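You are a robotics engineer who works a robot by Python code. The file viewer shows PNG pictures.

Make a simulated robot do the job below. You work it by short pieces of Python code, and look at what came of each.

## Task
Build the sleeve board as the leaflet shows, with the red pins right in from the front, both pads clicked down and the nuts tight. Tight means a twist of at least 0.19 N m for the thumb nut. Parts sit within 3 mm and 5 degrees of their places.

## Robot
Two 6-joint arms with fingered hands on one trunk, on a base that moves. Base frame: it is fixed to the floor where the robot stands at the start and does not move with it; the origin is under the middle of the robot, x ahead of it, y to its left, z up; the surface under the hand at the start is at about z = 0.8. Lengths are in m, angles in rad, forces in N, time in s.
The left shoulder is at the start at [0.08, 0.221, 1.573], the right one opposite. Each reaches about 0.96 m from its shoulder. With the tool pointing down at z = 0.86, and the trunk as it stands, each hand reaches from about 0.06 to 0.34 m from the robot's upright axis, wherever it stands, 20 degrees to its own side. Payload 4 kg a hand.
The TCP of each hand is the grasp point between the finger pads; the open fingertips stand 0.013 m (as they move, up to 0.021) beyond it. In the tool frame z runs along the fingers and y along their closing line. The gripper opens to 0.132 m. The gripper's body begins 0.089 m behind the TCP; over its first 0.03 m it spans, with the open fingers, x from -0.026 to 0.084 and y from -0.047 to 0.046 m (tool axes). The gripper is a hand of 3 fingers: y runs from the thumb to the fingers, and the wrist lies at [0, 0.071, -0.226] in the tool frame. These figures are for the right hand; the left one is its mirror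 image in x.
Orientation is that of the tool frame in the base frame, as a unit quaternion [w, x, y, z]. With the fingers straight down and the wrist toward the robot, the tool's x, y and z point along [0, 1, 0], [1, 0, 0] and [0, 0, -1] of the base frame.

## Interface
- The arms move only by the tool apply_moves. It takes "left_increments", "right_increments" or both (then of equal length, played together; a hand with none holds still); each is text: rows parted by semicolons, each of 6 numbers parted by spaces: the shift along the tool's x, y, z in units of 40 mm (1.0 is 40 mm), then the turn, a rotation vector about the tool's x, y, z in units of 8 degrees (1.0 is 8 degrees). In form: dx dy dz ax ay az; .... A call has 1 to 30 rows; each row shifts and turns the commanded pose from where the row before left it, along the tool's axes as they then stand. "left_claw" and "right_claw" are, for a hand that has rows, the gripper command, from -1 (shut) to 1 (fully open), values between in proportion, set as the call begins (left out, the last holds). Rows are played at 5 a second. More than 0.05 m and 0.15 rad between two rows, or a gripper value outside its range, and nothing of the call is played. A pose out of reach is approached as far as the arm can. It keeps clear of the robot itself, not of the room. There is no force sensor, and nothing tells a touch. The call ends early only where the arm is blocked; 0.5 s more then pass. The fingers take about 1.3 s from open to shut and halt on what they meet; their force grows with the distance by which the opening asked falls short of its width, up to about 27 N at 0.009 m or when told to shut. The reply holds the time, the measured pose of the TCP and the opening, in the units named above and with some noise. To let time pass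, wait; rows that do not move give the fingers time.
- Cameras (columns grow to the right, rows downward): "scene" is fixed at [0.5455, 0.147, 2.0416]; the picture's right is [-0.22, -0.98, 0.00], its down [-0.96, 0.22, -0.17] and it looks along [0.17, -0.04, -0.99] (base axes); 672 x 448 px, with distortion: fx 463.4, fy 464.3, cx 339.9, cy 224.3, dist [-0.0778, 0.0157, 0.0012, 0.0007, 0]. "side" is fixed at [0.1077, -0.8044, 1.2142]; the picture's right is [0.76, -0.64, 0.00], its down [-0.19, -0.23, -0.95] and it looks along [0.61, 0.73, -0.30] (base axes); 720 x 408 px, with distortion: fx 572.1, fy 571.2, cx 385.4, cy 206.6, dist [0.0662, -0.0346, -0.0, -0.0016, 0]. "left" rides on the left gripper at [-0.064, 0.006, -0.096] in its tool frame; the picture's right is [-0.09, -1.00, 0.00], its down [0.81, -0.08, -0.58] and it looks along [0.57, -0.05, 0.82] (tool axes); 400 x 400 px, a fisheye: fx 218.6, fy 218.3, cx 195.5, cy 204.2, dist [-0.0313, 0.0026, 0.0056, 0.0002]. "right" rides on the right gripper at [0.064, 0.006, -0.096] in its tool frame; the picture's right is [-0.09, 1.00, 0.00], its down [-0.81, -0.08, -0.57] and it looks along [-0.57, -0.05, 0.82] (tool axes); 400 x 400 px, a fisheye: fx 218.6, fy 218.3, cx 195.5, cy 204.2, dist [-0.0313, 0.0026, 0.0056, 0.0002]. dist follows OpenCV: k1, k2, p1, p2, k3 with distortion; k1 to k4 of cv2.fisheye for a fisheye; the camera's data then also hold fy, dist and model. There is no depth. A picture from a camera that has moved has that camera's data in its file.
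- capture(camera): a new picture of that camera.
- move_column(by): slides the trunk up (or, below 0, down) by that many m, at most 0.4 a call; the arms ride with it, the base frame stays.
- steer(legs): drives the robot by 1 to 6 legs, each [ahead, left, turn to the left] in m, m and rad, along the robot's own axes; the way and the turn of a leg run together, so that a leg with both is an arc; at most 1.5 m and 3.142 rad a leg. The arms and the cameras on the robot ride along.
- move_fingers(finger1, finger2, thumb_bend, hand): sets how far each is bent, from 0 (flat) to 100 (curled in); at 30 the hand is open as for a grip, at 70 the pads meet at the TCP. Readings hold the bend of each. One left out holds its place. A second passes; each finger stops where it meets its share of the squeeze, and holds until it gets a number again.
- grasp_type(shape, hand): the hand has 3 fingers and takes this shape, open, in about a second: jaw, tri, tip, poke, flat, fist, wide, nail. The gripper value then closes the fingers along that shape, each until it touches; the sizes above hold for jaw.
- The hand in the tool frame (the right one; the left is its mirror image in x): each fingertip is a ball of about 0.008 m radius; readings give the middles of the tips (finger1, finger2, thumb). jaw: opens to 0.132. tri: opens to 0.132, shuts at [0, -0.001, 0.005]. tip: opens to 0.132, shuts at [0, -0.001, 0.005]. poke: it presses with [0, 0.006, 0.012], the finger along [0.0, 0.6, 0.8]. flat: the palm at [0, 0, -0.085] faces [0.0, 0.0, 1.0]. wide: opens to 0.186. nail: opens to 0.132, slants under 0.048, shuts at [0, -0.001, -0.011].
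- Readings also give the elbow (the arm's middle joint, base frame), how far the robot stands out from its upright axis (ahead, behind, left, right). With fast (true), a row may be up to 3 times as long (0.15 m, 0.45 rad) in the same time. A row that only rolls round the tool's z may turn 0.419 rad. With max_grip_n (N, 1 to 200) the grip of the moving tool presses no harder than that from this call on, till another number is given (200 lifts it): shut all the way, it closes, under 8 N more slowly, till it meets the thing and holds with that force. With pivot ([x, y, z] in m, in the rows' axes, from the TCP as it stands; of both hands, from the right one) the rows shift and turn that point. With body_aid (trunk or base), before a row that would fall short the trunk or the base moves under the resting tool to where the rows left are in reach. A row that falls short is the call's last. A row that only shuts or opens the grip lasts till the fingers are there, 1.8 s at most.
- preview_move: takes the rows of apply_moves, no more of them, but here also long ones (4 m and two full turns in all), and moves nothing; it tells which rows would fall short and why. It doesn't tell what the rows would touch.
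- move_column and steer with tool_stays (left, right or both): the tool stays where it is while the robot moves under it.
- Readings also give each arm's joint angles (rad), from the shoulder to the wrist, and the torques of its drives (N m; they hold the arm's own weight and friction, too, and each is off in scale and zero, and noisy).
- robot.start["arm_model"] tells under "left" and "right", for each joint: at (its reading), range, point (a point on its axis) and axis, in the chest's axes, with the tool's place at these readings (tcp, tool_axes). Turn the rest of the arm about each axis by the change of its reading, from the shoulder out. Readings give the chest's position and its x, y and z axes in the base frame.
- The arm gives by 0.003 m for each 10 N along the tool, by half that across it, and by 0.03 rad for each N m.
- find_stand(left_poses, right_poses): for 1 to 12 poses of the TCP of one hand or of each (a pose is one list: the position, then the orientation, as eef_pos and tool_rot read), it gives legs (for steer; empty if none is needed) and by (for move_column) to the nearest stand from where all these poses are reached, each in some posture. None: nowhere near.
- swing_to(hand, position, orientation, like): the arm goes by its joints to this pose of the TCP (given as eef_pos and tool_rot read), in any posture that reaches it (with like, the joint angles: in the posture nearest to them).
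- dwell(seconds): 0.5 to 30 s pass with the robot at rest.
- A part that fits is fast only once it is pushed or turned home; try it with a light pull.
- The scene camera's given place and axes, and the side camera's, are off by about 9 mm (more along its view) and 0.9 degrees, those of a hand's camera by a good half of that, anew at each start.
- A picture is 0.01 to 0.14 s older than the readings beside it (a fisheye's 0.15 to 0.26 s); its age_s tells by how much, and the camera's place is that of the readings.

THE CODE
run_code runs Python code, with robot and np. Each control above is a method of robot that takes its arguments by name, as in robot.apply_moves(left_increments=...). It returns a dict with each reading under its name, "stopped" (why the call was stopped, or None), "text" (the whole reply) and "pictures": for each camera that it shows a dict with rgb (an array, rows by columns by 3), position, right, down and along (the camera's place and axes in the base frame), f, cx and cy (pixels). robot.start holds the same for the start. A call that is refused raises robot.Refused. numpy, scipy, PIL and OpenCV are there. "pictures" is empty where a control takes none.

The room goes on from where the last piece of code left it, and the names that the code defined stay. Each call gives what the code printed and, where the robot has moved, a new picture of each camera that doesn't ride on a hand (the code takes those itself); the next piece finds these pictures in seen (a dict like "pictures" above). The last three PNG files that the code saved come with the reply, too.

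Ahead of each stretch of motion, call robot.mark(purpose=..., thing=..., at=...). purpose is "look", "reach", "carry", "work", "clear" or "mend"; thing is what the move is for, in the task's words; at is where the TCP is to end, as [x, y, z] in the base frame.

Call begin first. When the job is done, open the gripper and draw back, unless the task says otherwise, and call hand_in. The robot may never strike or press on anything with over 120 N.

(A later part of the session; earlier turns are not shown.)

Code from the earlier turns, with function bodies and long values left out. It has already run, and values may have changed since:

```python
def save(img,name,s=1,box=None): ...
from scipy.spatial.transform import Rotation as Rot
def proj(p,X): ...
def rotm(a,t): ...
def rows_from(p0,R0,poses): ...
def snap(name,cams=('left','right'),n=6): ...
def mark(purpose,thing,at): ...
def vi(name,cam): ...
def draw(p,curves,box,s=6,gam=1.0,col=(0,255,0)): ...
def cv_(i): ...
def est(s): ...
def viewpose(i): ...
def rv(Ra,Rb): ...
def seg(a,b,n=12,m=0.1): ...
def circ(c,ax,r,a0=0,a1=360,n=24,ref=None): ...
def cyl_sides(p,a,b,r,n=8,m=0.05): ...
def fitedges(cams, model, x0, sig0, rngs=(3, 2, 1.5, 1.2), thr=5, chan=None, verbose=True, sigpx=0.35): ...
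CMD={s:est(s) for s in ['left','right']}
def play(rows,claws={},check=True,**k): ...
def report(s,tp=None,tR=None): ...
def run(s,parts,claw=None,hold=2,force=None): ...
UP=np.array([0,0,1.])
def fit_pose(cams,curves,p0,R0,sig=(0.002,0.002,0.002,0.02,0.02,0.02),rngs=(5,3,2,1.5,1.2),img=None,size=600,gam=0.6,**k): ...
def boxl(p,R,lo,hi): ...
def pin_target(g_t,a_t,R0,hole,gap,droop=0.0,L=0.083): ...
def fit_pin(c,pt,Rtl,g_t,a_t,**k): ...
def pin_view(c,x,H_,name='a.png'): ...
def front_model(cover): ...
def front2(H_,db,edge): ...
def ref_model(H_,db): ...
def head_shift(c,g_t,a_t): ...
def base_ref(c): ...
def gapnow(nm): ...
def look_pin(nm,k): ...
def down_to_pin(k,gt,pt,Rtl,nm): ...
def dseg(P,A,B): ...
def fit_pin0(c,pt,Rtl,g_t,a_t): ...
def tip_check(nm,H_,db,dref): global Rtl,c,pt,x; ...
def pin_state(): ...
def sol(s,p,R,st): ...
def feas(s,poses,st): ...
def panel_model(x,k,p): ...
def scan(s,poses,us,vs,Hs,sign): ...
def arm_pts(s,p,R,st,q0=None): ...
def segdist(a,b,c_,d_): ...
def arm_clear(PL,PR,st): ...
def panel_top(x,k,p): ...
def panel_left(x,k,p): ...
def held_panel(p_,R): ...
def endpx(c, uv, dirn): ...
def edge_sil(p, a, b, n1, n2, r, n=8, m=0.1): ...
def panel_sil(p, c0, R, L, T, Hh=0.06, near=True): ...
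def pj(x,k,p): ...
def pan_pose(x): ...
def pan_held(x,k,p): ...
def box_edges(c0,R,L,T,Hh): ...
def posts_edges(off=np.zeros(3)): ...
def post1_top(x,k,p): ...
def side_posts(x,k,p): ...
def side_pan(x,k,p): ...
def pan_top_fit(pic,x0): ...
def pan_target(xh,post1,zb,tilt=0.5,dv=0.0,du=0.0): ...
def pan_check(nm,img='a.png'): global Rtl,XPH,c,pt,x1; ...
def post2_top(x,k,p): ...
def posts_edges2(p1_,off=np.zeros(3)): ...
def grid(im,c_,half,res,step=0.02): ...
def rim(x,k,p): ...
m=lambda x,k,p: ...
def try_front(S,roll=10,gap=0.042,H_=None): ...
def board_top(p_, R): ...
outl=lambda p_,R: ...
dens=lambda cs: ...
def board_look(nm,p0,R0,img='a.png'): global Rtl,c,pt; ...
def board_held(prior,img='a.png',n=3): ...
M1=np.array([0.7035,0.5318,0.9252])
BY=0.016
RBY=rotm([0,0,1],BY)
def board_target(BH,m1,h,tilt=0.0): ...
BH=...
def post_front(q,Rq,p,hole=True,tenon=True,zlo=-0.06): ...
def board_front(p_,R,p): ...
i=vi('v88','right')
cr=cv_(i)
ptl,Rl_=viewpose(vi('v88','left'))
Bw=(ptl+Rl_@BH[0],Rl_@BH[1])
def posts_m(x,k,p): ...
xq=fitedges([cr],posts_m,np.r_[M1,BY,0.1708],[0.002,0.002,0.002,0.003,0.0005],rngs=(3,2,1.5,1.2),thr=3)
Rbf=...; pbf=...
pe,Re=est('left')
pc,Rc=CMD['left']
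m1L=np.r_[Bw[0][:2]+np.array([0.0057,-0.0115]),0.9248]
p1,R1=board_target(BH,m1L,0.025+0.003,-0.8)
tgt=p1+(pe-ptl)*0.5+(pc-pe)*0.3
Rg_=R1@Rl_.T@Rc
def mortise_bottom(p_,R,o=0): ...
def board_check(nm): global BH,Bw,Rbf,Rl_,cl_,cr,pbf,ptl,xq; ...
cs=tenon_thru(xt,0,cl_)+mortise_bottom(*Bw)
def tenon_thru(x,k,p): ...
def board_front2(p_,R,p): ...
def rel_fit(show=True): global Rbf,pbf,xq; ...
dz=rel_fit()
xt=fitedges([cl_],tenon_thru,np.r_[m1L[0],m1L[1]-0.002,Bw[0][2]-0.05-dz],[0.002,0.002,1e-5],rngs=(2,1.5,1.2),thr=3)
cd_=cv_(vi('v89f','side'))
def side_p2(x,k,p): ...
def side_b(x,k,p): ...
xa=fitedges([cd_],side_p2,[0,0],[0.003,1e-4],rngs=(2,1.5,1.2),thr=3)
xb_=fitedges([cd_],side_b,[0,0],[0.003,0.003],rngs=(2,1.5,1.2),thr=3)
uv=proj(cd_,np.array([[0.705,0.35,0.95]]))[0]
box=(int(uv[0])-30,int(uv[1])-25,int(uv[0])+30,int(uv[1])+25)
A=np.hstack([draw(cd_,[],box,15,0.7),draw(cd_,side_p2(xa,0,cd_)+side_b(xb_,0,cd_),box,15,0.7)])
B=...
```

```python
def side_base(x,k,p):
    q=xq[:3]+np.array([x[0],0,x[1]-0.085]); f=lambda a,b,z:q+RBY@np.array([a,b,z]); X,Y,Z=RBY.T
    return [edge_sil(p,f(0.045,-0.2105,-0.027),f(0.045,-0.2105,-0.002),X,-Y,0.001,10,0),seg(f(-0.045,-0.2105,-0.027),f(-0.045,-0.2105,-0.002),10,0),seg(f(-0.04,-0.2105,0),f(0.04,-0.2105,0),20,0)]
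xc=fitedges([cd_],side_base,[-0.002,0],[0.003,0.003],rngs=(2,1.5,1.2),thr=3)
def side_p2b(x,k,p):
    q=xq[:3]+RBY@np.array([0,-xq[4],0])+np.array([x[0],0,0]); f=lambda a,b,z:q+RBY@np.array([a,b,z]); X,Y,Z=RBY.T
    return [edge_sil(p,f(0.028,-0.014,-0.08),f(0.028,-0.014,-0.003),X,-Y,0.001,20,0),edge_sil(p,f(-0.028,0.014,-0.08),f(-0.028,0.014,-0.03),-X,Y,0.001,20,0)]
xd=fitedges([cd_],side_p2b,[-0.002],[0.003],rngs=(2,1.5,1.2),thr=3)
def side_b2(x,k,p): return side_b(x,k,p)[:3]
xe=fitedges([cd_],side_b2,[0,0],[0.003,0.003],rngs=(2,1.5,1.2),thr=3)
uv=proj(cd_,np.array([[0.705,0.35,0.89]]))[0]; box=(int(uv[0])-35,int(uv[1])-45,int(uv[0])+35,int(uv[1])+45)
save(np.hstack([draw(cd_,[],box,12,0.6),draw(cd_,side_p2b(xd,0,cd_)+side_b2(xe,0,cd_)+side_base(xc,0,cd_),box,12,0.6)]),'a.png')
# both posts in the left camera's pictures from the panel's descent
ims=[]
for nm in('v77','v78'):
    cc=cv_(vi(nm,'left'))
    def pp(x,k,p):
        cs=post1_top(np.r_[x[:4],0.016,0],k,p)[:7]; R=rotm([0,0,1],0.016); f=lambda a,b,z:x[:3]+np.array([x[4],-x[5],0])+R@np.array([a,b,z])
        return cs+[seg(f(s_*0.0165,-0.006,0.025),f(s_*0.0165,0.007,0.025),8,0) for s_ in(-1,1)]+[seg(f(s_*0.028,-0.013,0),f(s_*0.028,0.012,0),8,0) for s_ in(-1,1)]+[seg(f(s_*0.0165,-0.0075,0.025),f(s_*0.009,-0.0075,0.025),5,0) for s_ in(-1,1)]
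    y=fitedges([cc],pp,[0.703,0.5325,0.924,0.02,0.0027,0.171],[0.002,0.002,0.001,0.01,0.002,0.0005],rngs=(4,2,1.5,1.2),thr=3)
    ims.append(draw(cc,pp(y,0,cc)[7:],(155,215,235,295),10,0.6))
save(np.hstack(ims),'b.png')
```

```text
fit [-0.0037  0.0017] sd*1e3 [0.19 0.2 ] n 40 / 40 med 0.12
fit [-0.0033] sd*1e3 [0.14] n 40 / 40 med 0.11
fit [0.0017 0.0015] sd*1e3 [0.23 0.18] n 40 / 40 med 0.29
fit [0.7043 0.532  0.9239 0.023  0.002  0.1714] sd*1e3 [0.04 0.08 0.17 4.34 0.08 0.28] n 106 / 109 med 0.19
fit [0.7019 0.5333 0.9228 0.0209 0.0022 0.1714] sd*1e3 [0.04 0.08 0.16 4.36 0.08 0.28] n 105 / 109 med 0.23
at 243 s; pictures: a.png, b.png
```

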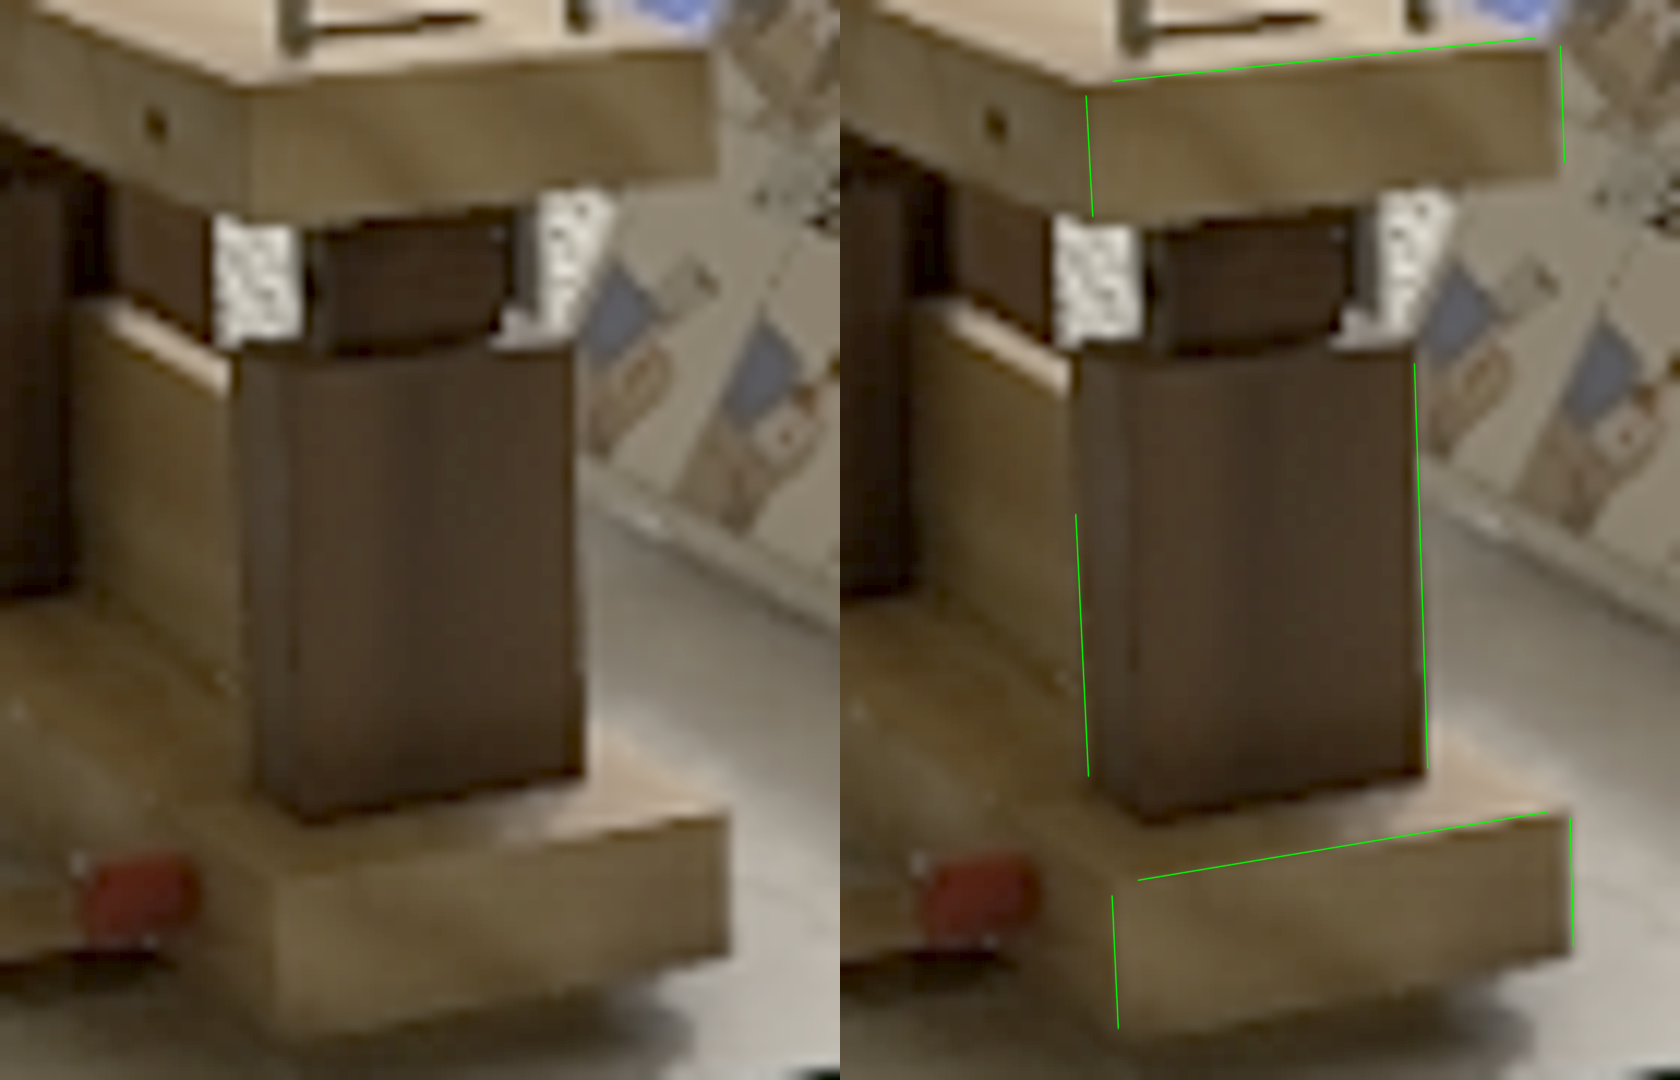

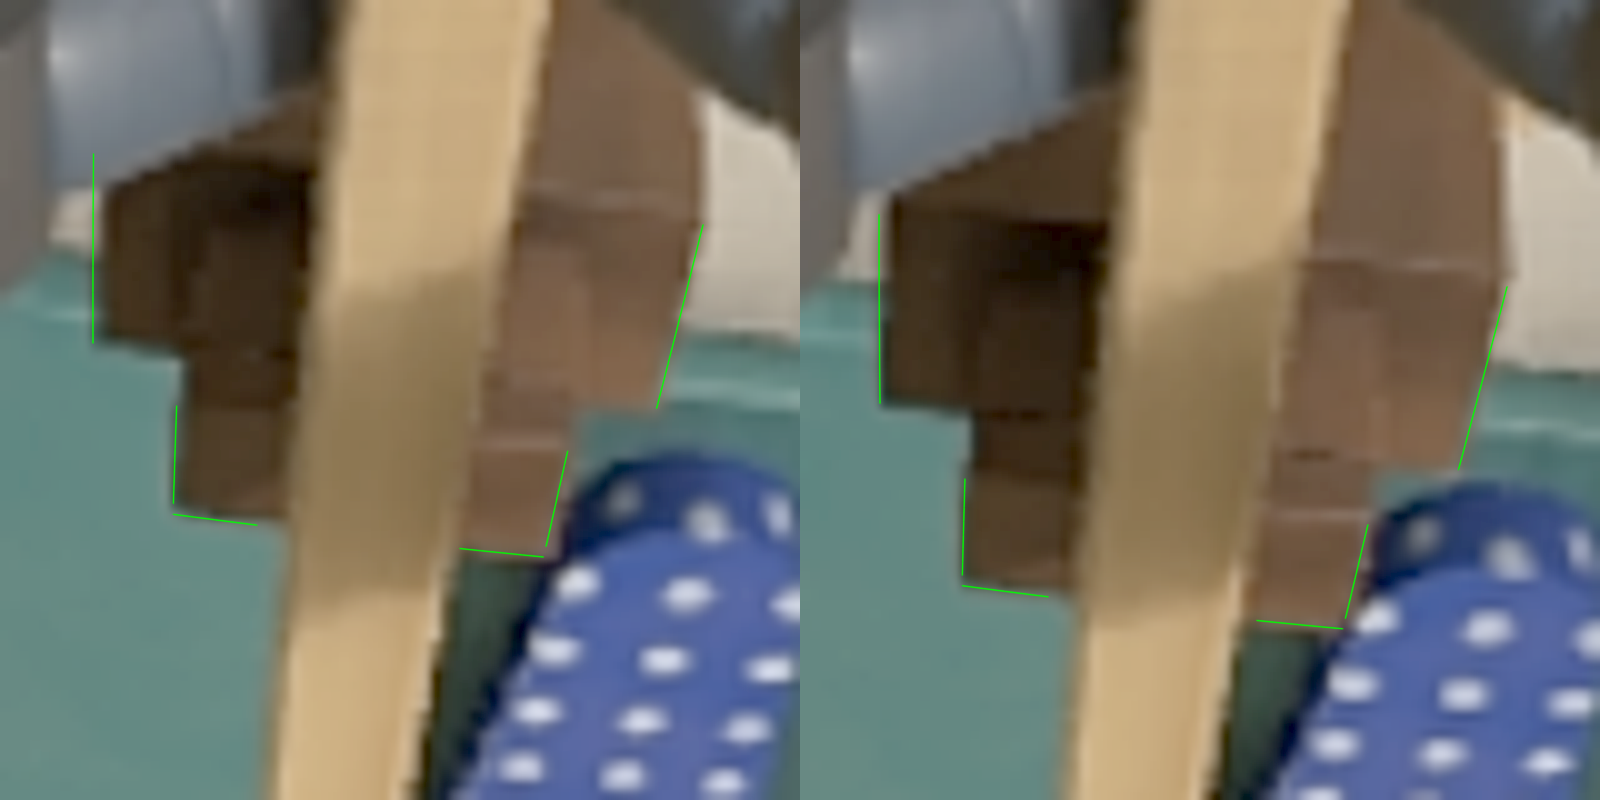

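```python
def move_about(s,steps,pivot_t,hold=1,claw=None):
    # steps: list of (shift, rotvec in degrees, table frame); turns about a point riding with the tool
    p,R=CMD[s]; PP=[]; q,Rq=p,R
    for d,w in steps:
        pv=q+Rq@pivot_t; Rq=Rot.from_rotvec(np.radians(w)).as_matrix()@Rq; q=pv+np.array(d)-Rq@pivot_t; PP.append((q,Rq))
    rows=rows_from(p,R,PP)
    if hold: rows=np.r_[rows,np.zeros((hold,6))]
    play({s:rows},{s:claw}); report(s)
mark('work','top board',[0.7025,0.5105,0.945])
piv=BH[0]+BH[1]@np.array([0,0,-0.025])
move_about('left',[((0.0002,-0.0012,-0.001),(0,0,-0.45)),((0,0,-0.001),(0,0,0)),((0,0,-0.002),(0,0,0)),((0,0,-0.002),(0,0,0))],piv,hold=2)
board_check('v90'); dz=rel_fit()
xt=fitedges([cl_],tenon_thru,np.r_[Bw[0][0],Bw[0][1]-0.0005,Bw[0][2]-0.05-dz],[0.002,0.002,1e-5],rngs=(2,1.5,1.2),thr=3)
print('left cam: mortise bottom - tenon top',((Bw[0]+Bw[1]@np.array([0,0,-0.025])-xt-UP*0.025)*1000).round(2))
def side_rel(nm):
    snap(nm,('side',),n=24); cd_=cv_(vi(nm,'side'))
    xd=fitedges([cd_],side_p2b,[-0.003],[0.003],rngs=(2,1.5,1.2),thr=3,verbose=False); xe=fitedges([cd_],side_b2,[0,0.0015],[0.003,0.003],rngs=(2,1.5,1.2),thr=3,verbose=False)
    a=pbf+Rbf@np.array([0,-0.17,-0.025]); b=xq[:3]+RBY@np.array([0,-xq[4],0]); print('side: board - post2 in u',(a[0]+xe[0]-b[0]-xd[0])*1000)
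side_rel('v90f')
B=np.hstack([draw(cl_,[],(160,130,260,195),9,0.5),draw(cl_,tenon_thru(xt,0,cl_)+mortise_bottom(*Bw),(160,130,260,195),9,0.5)])
save(np.vstack([B[:,:1799],draw(cr,posts_m(xq,0,cr)+board_front2(pbf,Rbf,cr),(20,50,277,150),7,0.7)]),'a.png')
```

```text
left t 244.4 p [0.702  0.5103 0.968 ]  | vs cmd [ 0.1 -0.3  0.7] [-0.08  0.05 -0.09] w 0.0839 tips [[-0.0121, 0.0487, 0.0045], [0.0121, 0.0488, 0.0052], [0.0, -0.0526, 0.0036]] q [-0.36  0.69  1.57 -0.25 -1.62 -2.88] tq [-0.32 26.41  9.35 -0.2   0.74 -0.18]
in tool [-0.022  -0.0021 -0.0039] turn vs grip deg [-2.99 -0.58  0.08] grip pt shift [0.16 0.08 0.53]
board by left arm [0.7038 0.5315 0.9728] [-1.21  0.09  0.4 ]
fit [0.7061 0.5324 0.925  0.0164 0.171 ] sd*1e3 [0.5  0.3  0.29 1.93 0.37] n 72 / 96 med 0.15
fit [-0.0036  0.0021 -0.0009 -0.0027  0.0017  0.0006] sd*1e3 [0.66 0.19 0.18 1.1  1.25 1.93] n 106 / 106 med 0.17
mortise bottom - tenon top [-3.42 -0.71 -2.94]
mortise bottom - tenon top [-4.92  0.36  1.12]
fit [0.7037 0.5306 0.9257] sd*1e3 [0.08 0.08 0.01] n 22 / 22 med 0.18
left cam: mortise bottom - tenon top [-0.02  0.29 -2.94]
side: board - post2 in u -0.8910362595090956
at 244 s; pictures: scene, side, a.png
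```

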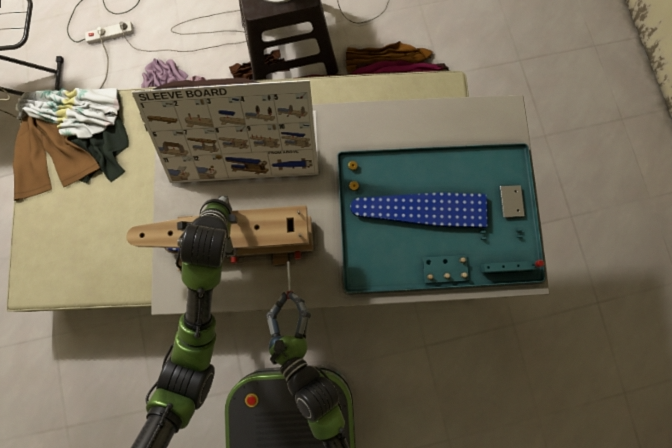

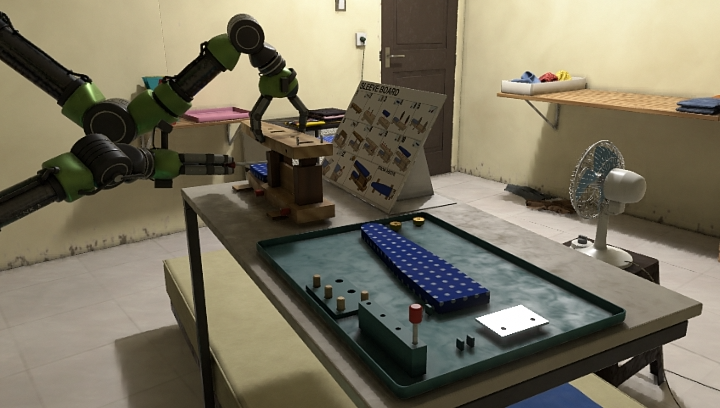

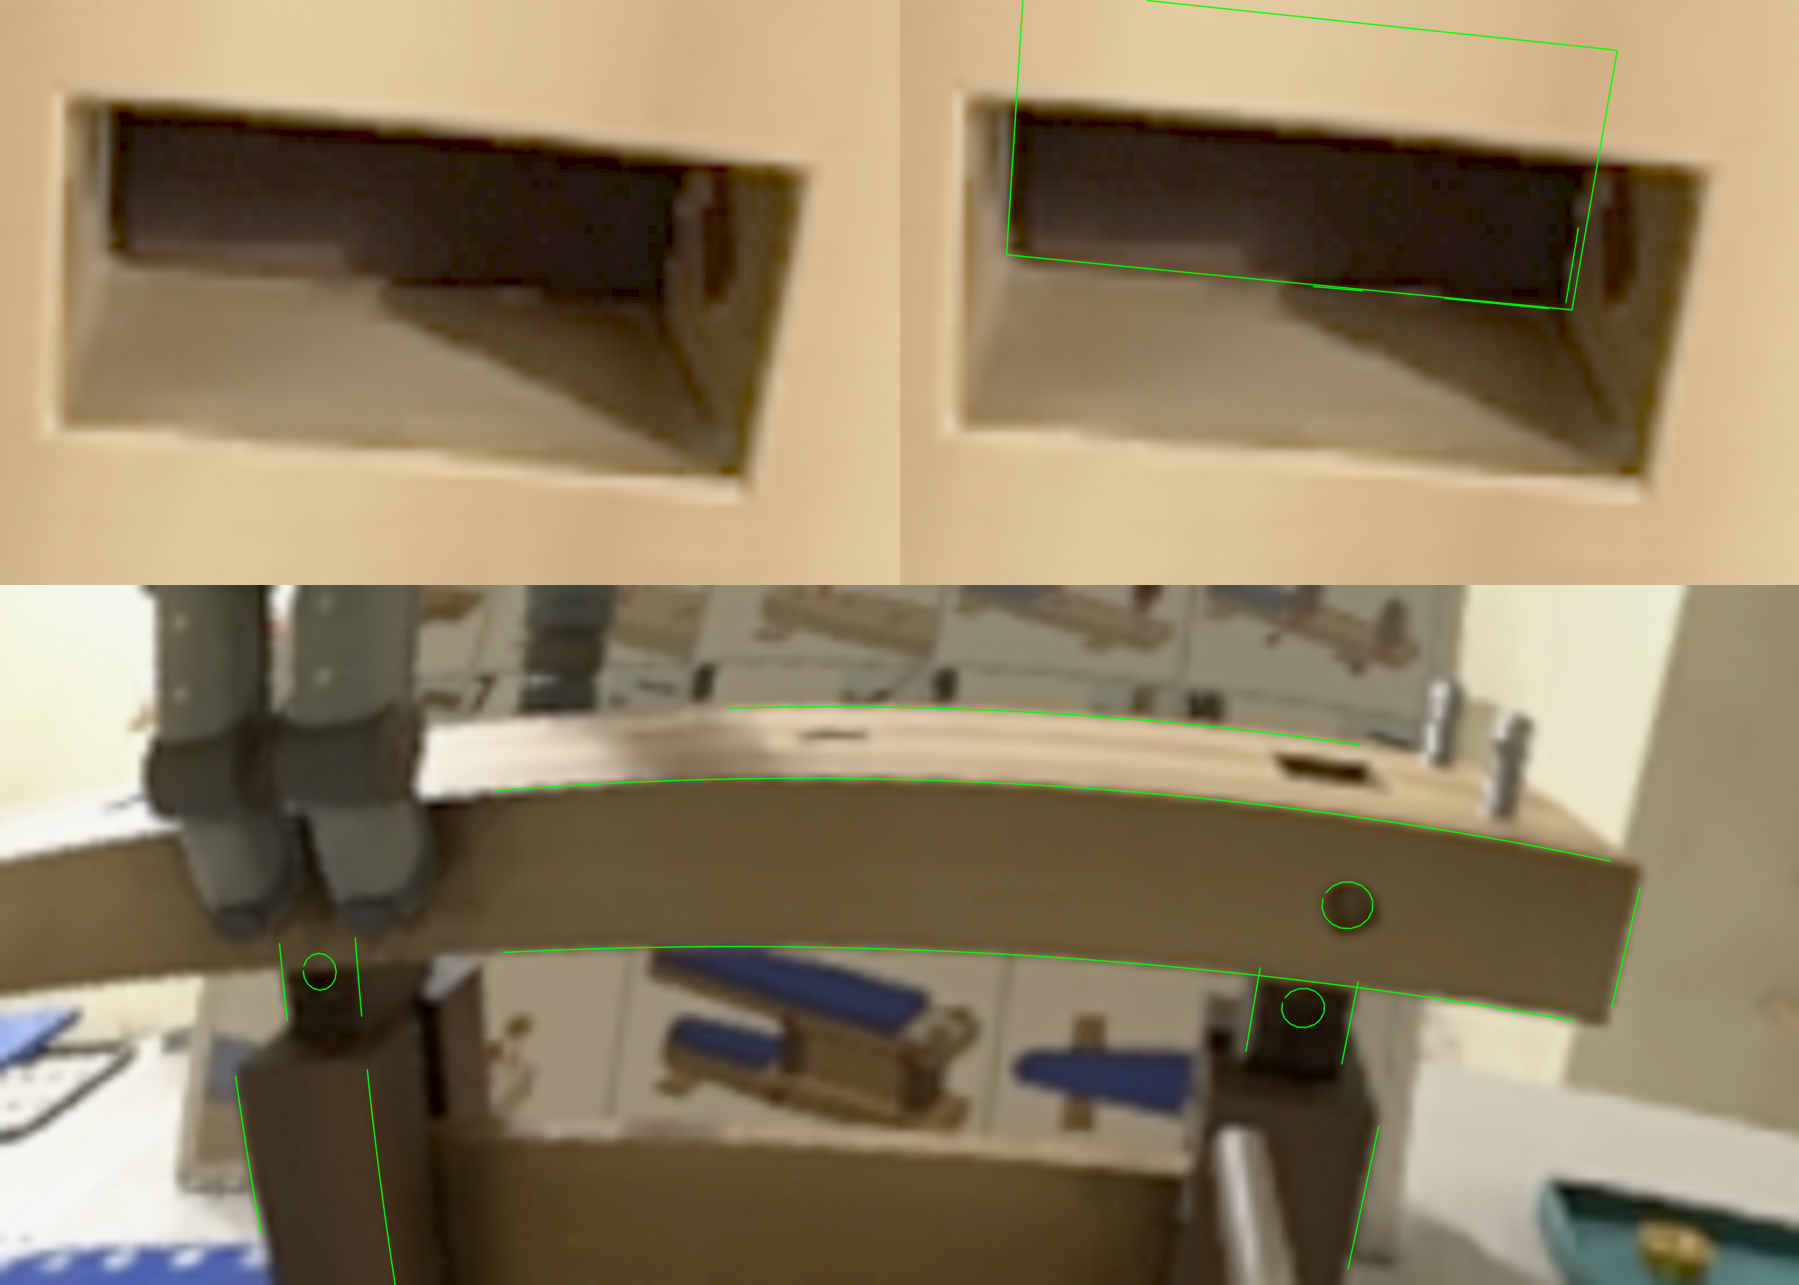

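```python
move_about('left',[((0,-0.0001,0),(0,0,0.25)),((0,0,-0.001),(0.3,0,0)),((0,0,-0.0015),(0.35,0,0)),((0,0,-0.002),(0.35,0,0))],piv,hold=2)
board_check('v91')
def board_only():
    global pbf,Rbf
    pbf,Rbf=fit_pose([cr],lambda p_,R:board_front2(p_,R,cr),Bw[0]+np.array([-0.001,0.0005,-0.0008]),Bw[1],sig=(0.002,0.002,0.002,0.005,0.002,0.002),rngs=(3,2,1.5,1.2),thr=3)
    for o in(0,-0.17): print('mortise bottom above shoulder',((pbf+Rbf@np.array([0,o,-0.025]))[2]-0.9245)*1000)
board_only()
save(np.vstack([np.hstack([draw(cl_,[],(160,130,260,195),9,0.5),np.zeros((585,899,3),np.uint8)]),draw(cr,board_front2(pbf,Rbf,cr),(20,50,277,150),7,0.7)]),'a.png')
```

```text
left t 245.7 p [0.7023 0.511  0.9626]  | vs cmd [0.2 0.8 0.2] [-0.12  0.27  0.13] w 0.0839 tips [[-0.0121, 0.0487, 0.0045], [0.0121, 0.0488, 0.0052], [0.0, -0.0526, 0.0036]] q [-0.37  0.69  1.56 -0.27 -1.61 -2.88] tq [-0.67 27.46  9.69 -0.4   0.61 -0.32]
in tool [-0.0221 -0.002  -0.0035] turn vs grip deg [-4.06 -0.77  0.18] grip pt shift [0.25 0.03 0.54]
board by left arm [0.7038 0.5331 0.9673] [-1.33  0.07  0.98]
fit [-0.0009 -0.0014  0.     -0.0057  0.0034  0.001 ] sd*1e3 [0.67 0.2  0.19 1.12 1.27 1.93] n 106 / 106 med 0.17
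mortise bottom above shoulder 17.05973946025596
mortise bottom above shoulder 21.978758540030285
at 246 s; pictures: scene, side, a.png
```

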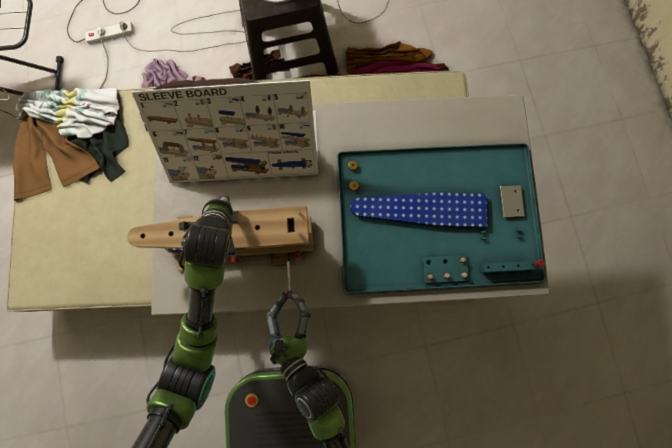

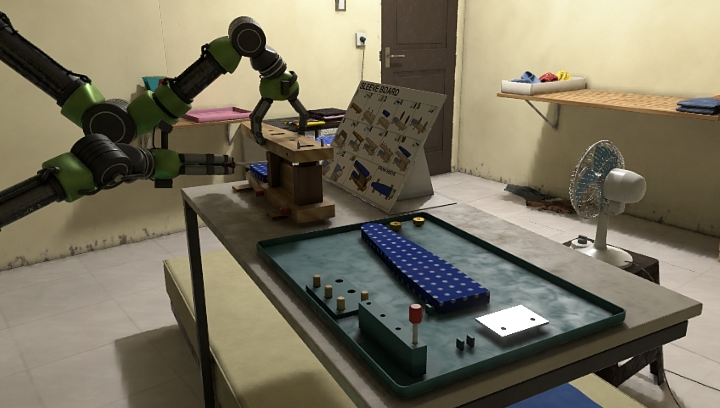

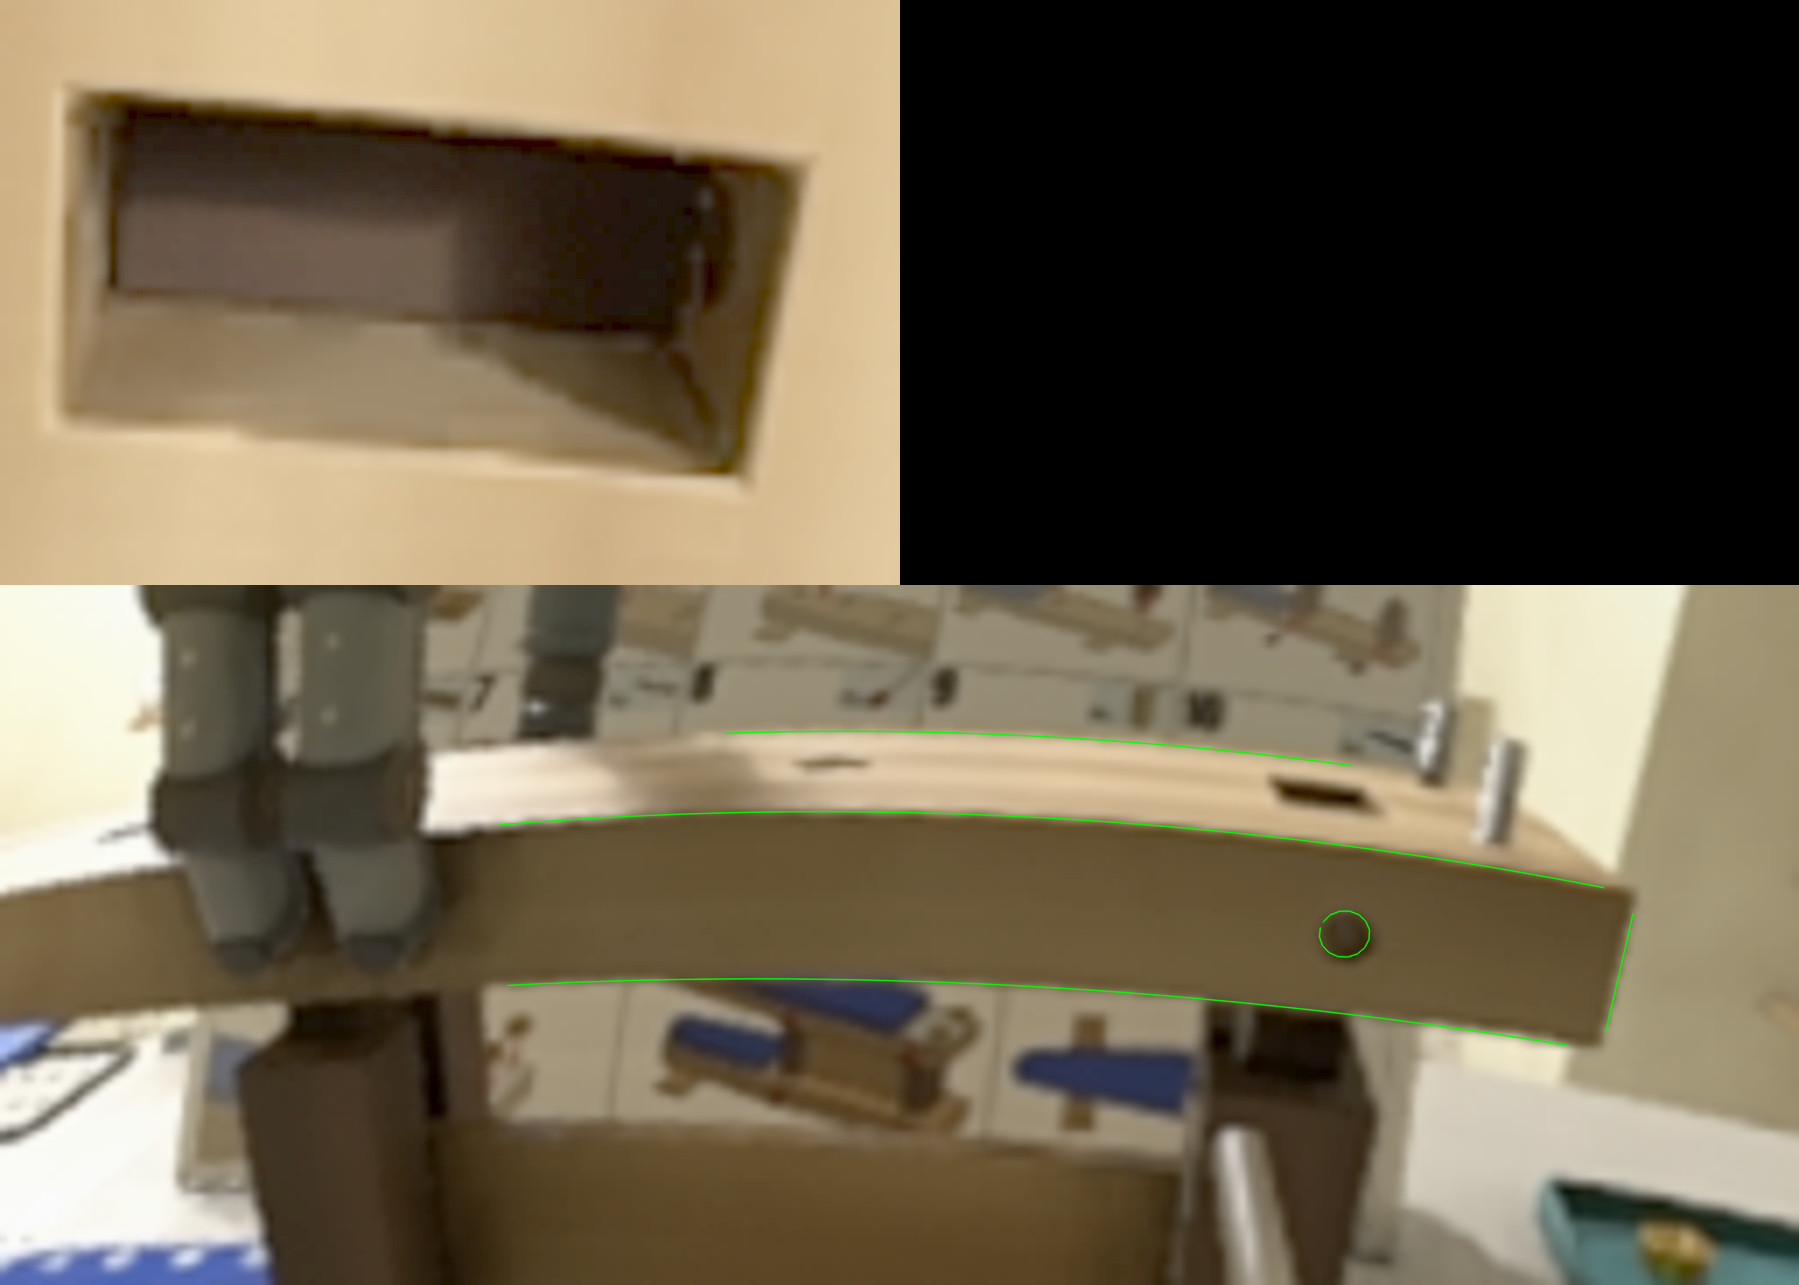

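```python
move_about('left',[((0,-0.0002,-0.001),(0.5,0,-0.2)),((0,0,-0.002),(0.5,0,0)),((0,0,-0.003),(0.4,0,0))],piv,hold=2)
board_check('v92'); board_only()
save(np.vstack([np.hstack([draw(cl_,[],(160,130,260,195),9,0.5),np.zeros((585,899,3),np.uint8)]),draw(cr,board_front2(pbf,Rbf,cr),(20,50,277,150),7,0.7)]),'a.png')
```

```text
left t 246.9 p [0.7022 0.5098 0.9567]  | vs cmd [0.2 0.3 0.8] [-0.09  0.27 -0.01] w 0.0839 tips [[-0.0121, 0.0487, 0.0045], [0.0121, 0.0488, 0.0052], [0.0, -0.0526, 0.0036]] q [-0.38  0.69  1.54 -0.29 -1.6  -2.88] tq [-0.26 26.36  9.16 -0.36  0.76 -0.3 ]
in tool [-0.0224 -0.002  -0.0026] turn vs grip deg [-6.38 -0.59  0.28] grip pt shift [0.29 0.03 0.53]
board by left arm [0.7046 0.5323 0.9611] [-2.25  0.24  0.74]
fit [-0.0013 -0.0011 -0.0002 -0.0014  0.0031  0.0004] sd*1e3 [0.67 0.2  0.2  1.15 1.28 1.93] n 106 / 106 med 0.17
mortise bottom above shoulder 10.66961978589931
mortise bottom above shoulder 17.57636089703485
at 247 s; pictures: scene, side, a.png
```

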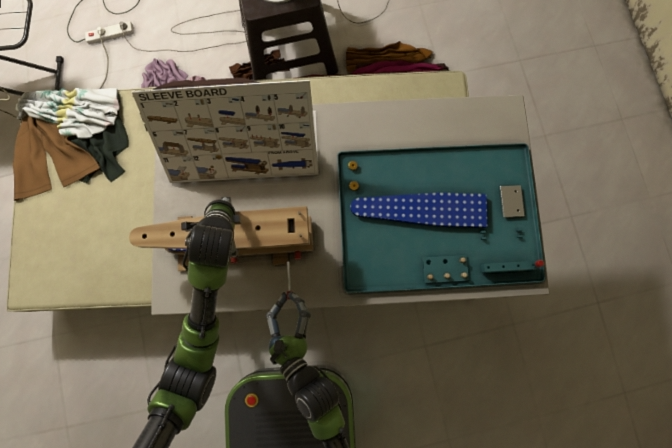

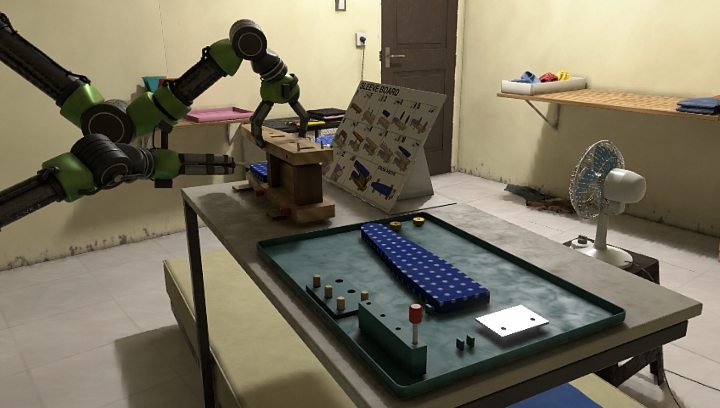

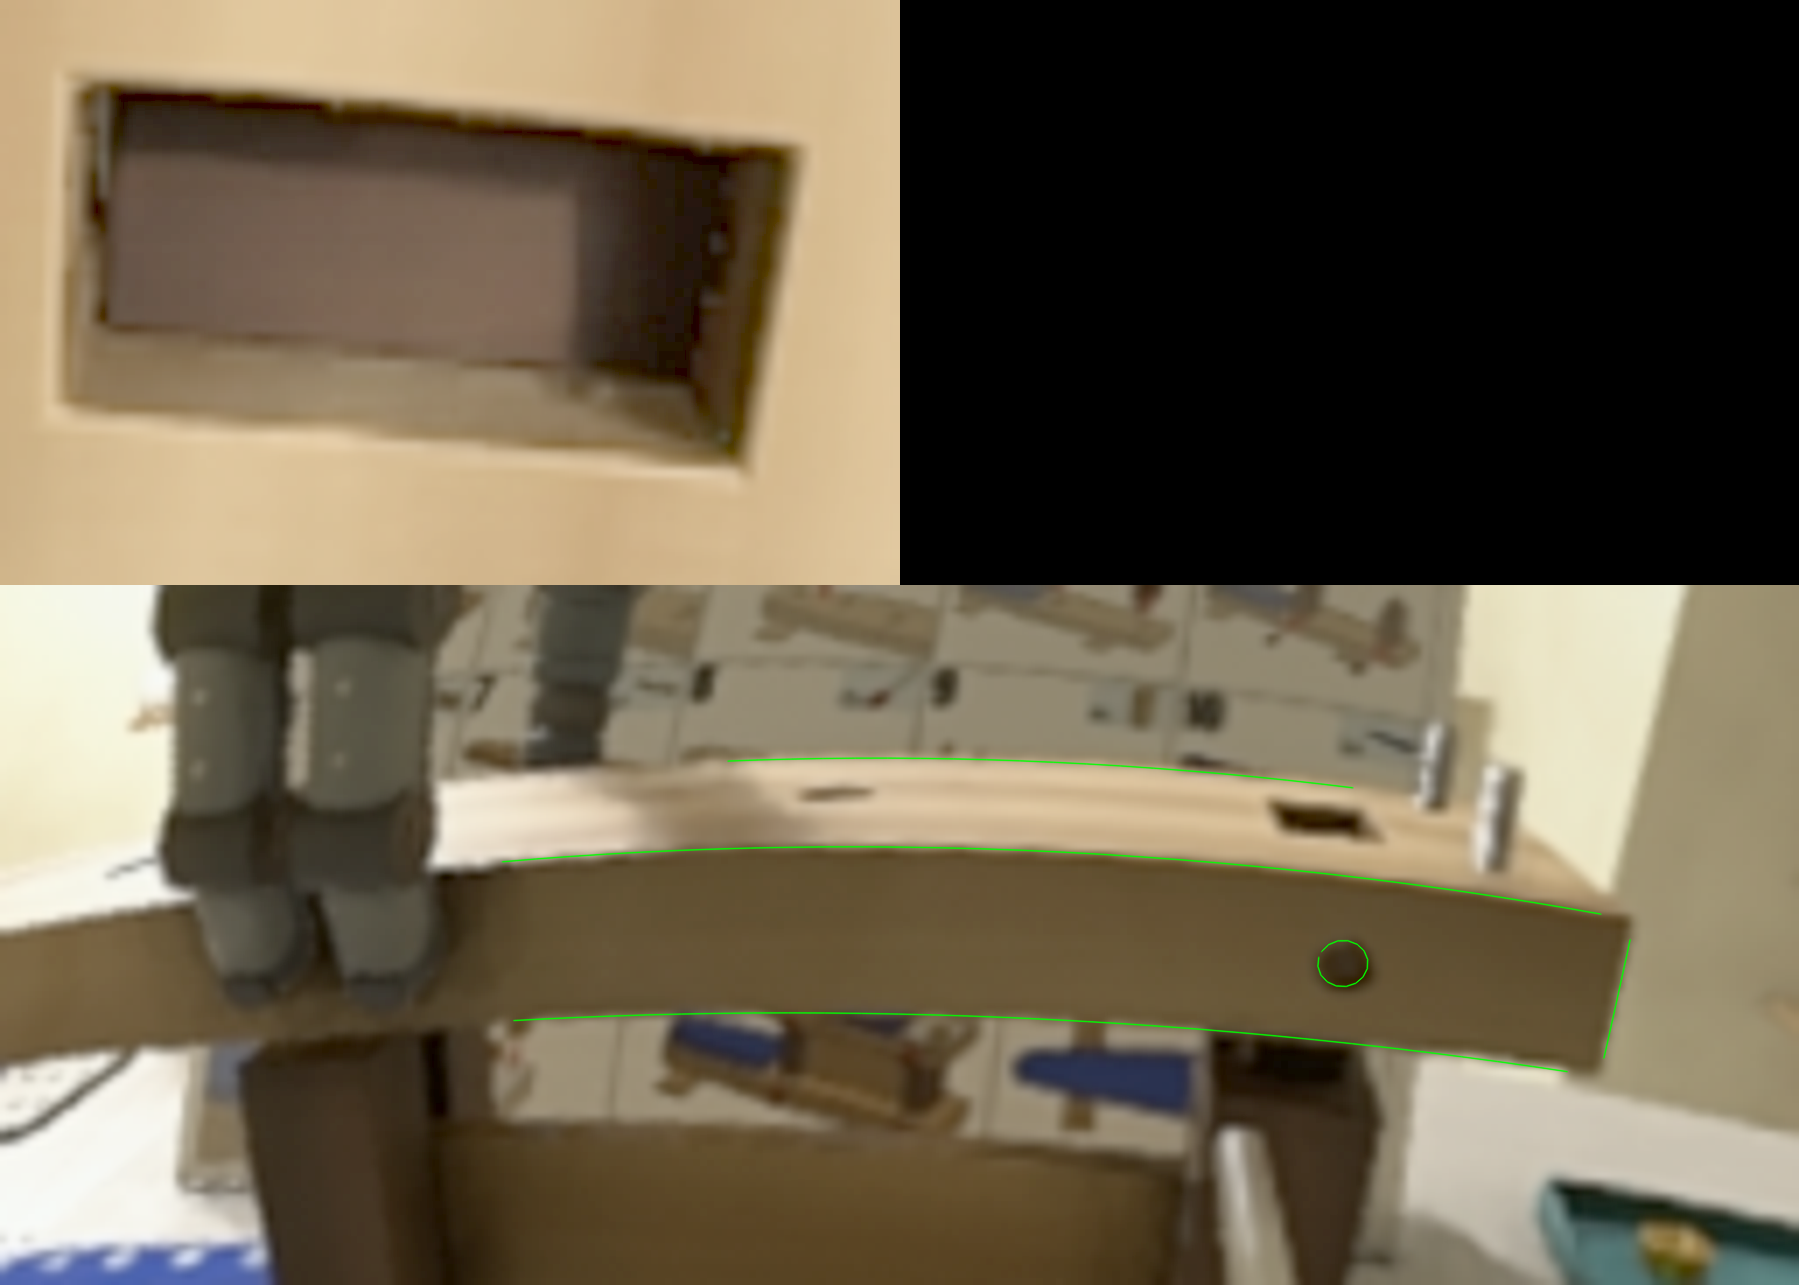

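```python
move_about('left',[((0,0,-0.002),(0.5,0,0)),((0,0,-0.003),(0.5,0,0)),((0,0,-0.003),(0.3,0,0)),((0,0,-0.003),(0,0,0)),((0,0,-0.003),(0,0,0)),((0,0,-0.002),(0,0,0))],piv,hold=2)
board_check('v93'); board_only()
save(np.vstack([np.hstack([draw(cl_,[],(160,130,260,195),9,0.5),np.zeros((585,899,3),np.uint8)]),draw(cr,board_front2(pbf,Rbf,cr),(20,50,277,150),7,0.7)]),'a.png')
```

```text
left t 248.6 p [0.7009 0.5091 0.9451]  | vs cmd [-1.1  0.1  5.7] [-0.11 -0.09  0.07] w 0.0834 tips [[-0.0121, 0.0487, 0.0045], [0.0121, 0.0488, 0.0052], [0.0, -0.0526, 0.0036]] q [-0.39  0.67  1.53 -0.32 -1.57 -2.88] tq [-0.03 18.69  4.26  0.17  0.25 -0.29]
in tool [-0.0223 -0.002  -0.0038] turn vs grip deg [-5.48 -1.06  0.28] grip pt shift [ 0.25  0.03 -0.29]
board by left arm [0.7014 0.5305 0.9505] [ 0.02 -0.56  0.73]
fit [ 0.0026  0.0005  0.0014 -0.0005  0.0044  0.0011] sd*1e3 [0.66 0.2  0.24 1.26 1.34 1.91] n 104 / 106 med 0.20
mortise bottom above shoulder 1.689856136353085
mortise bottom above shoulder 1.7313722357005235
at 249 s; pictures: scene, side, a.png
```

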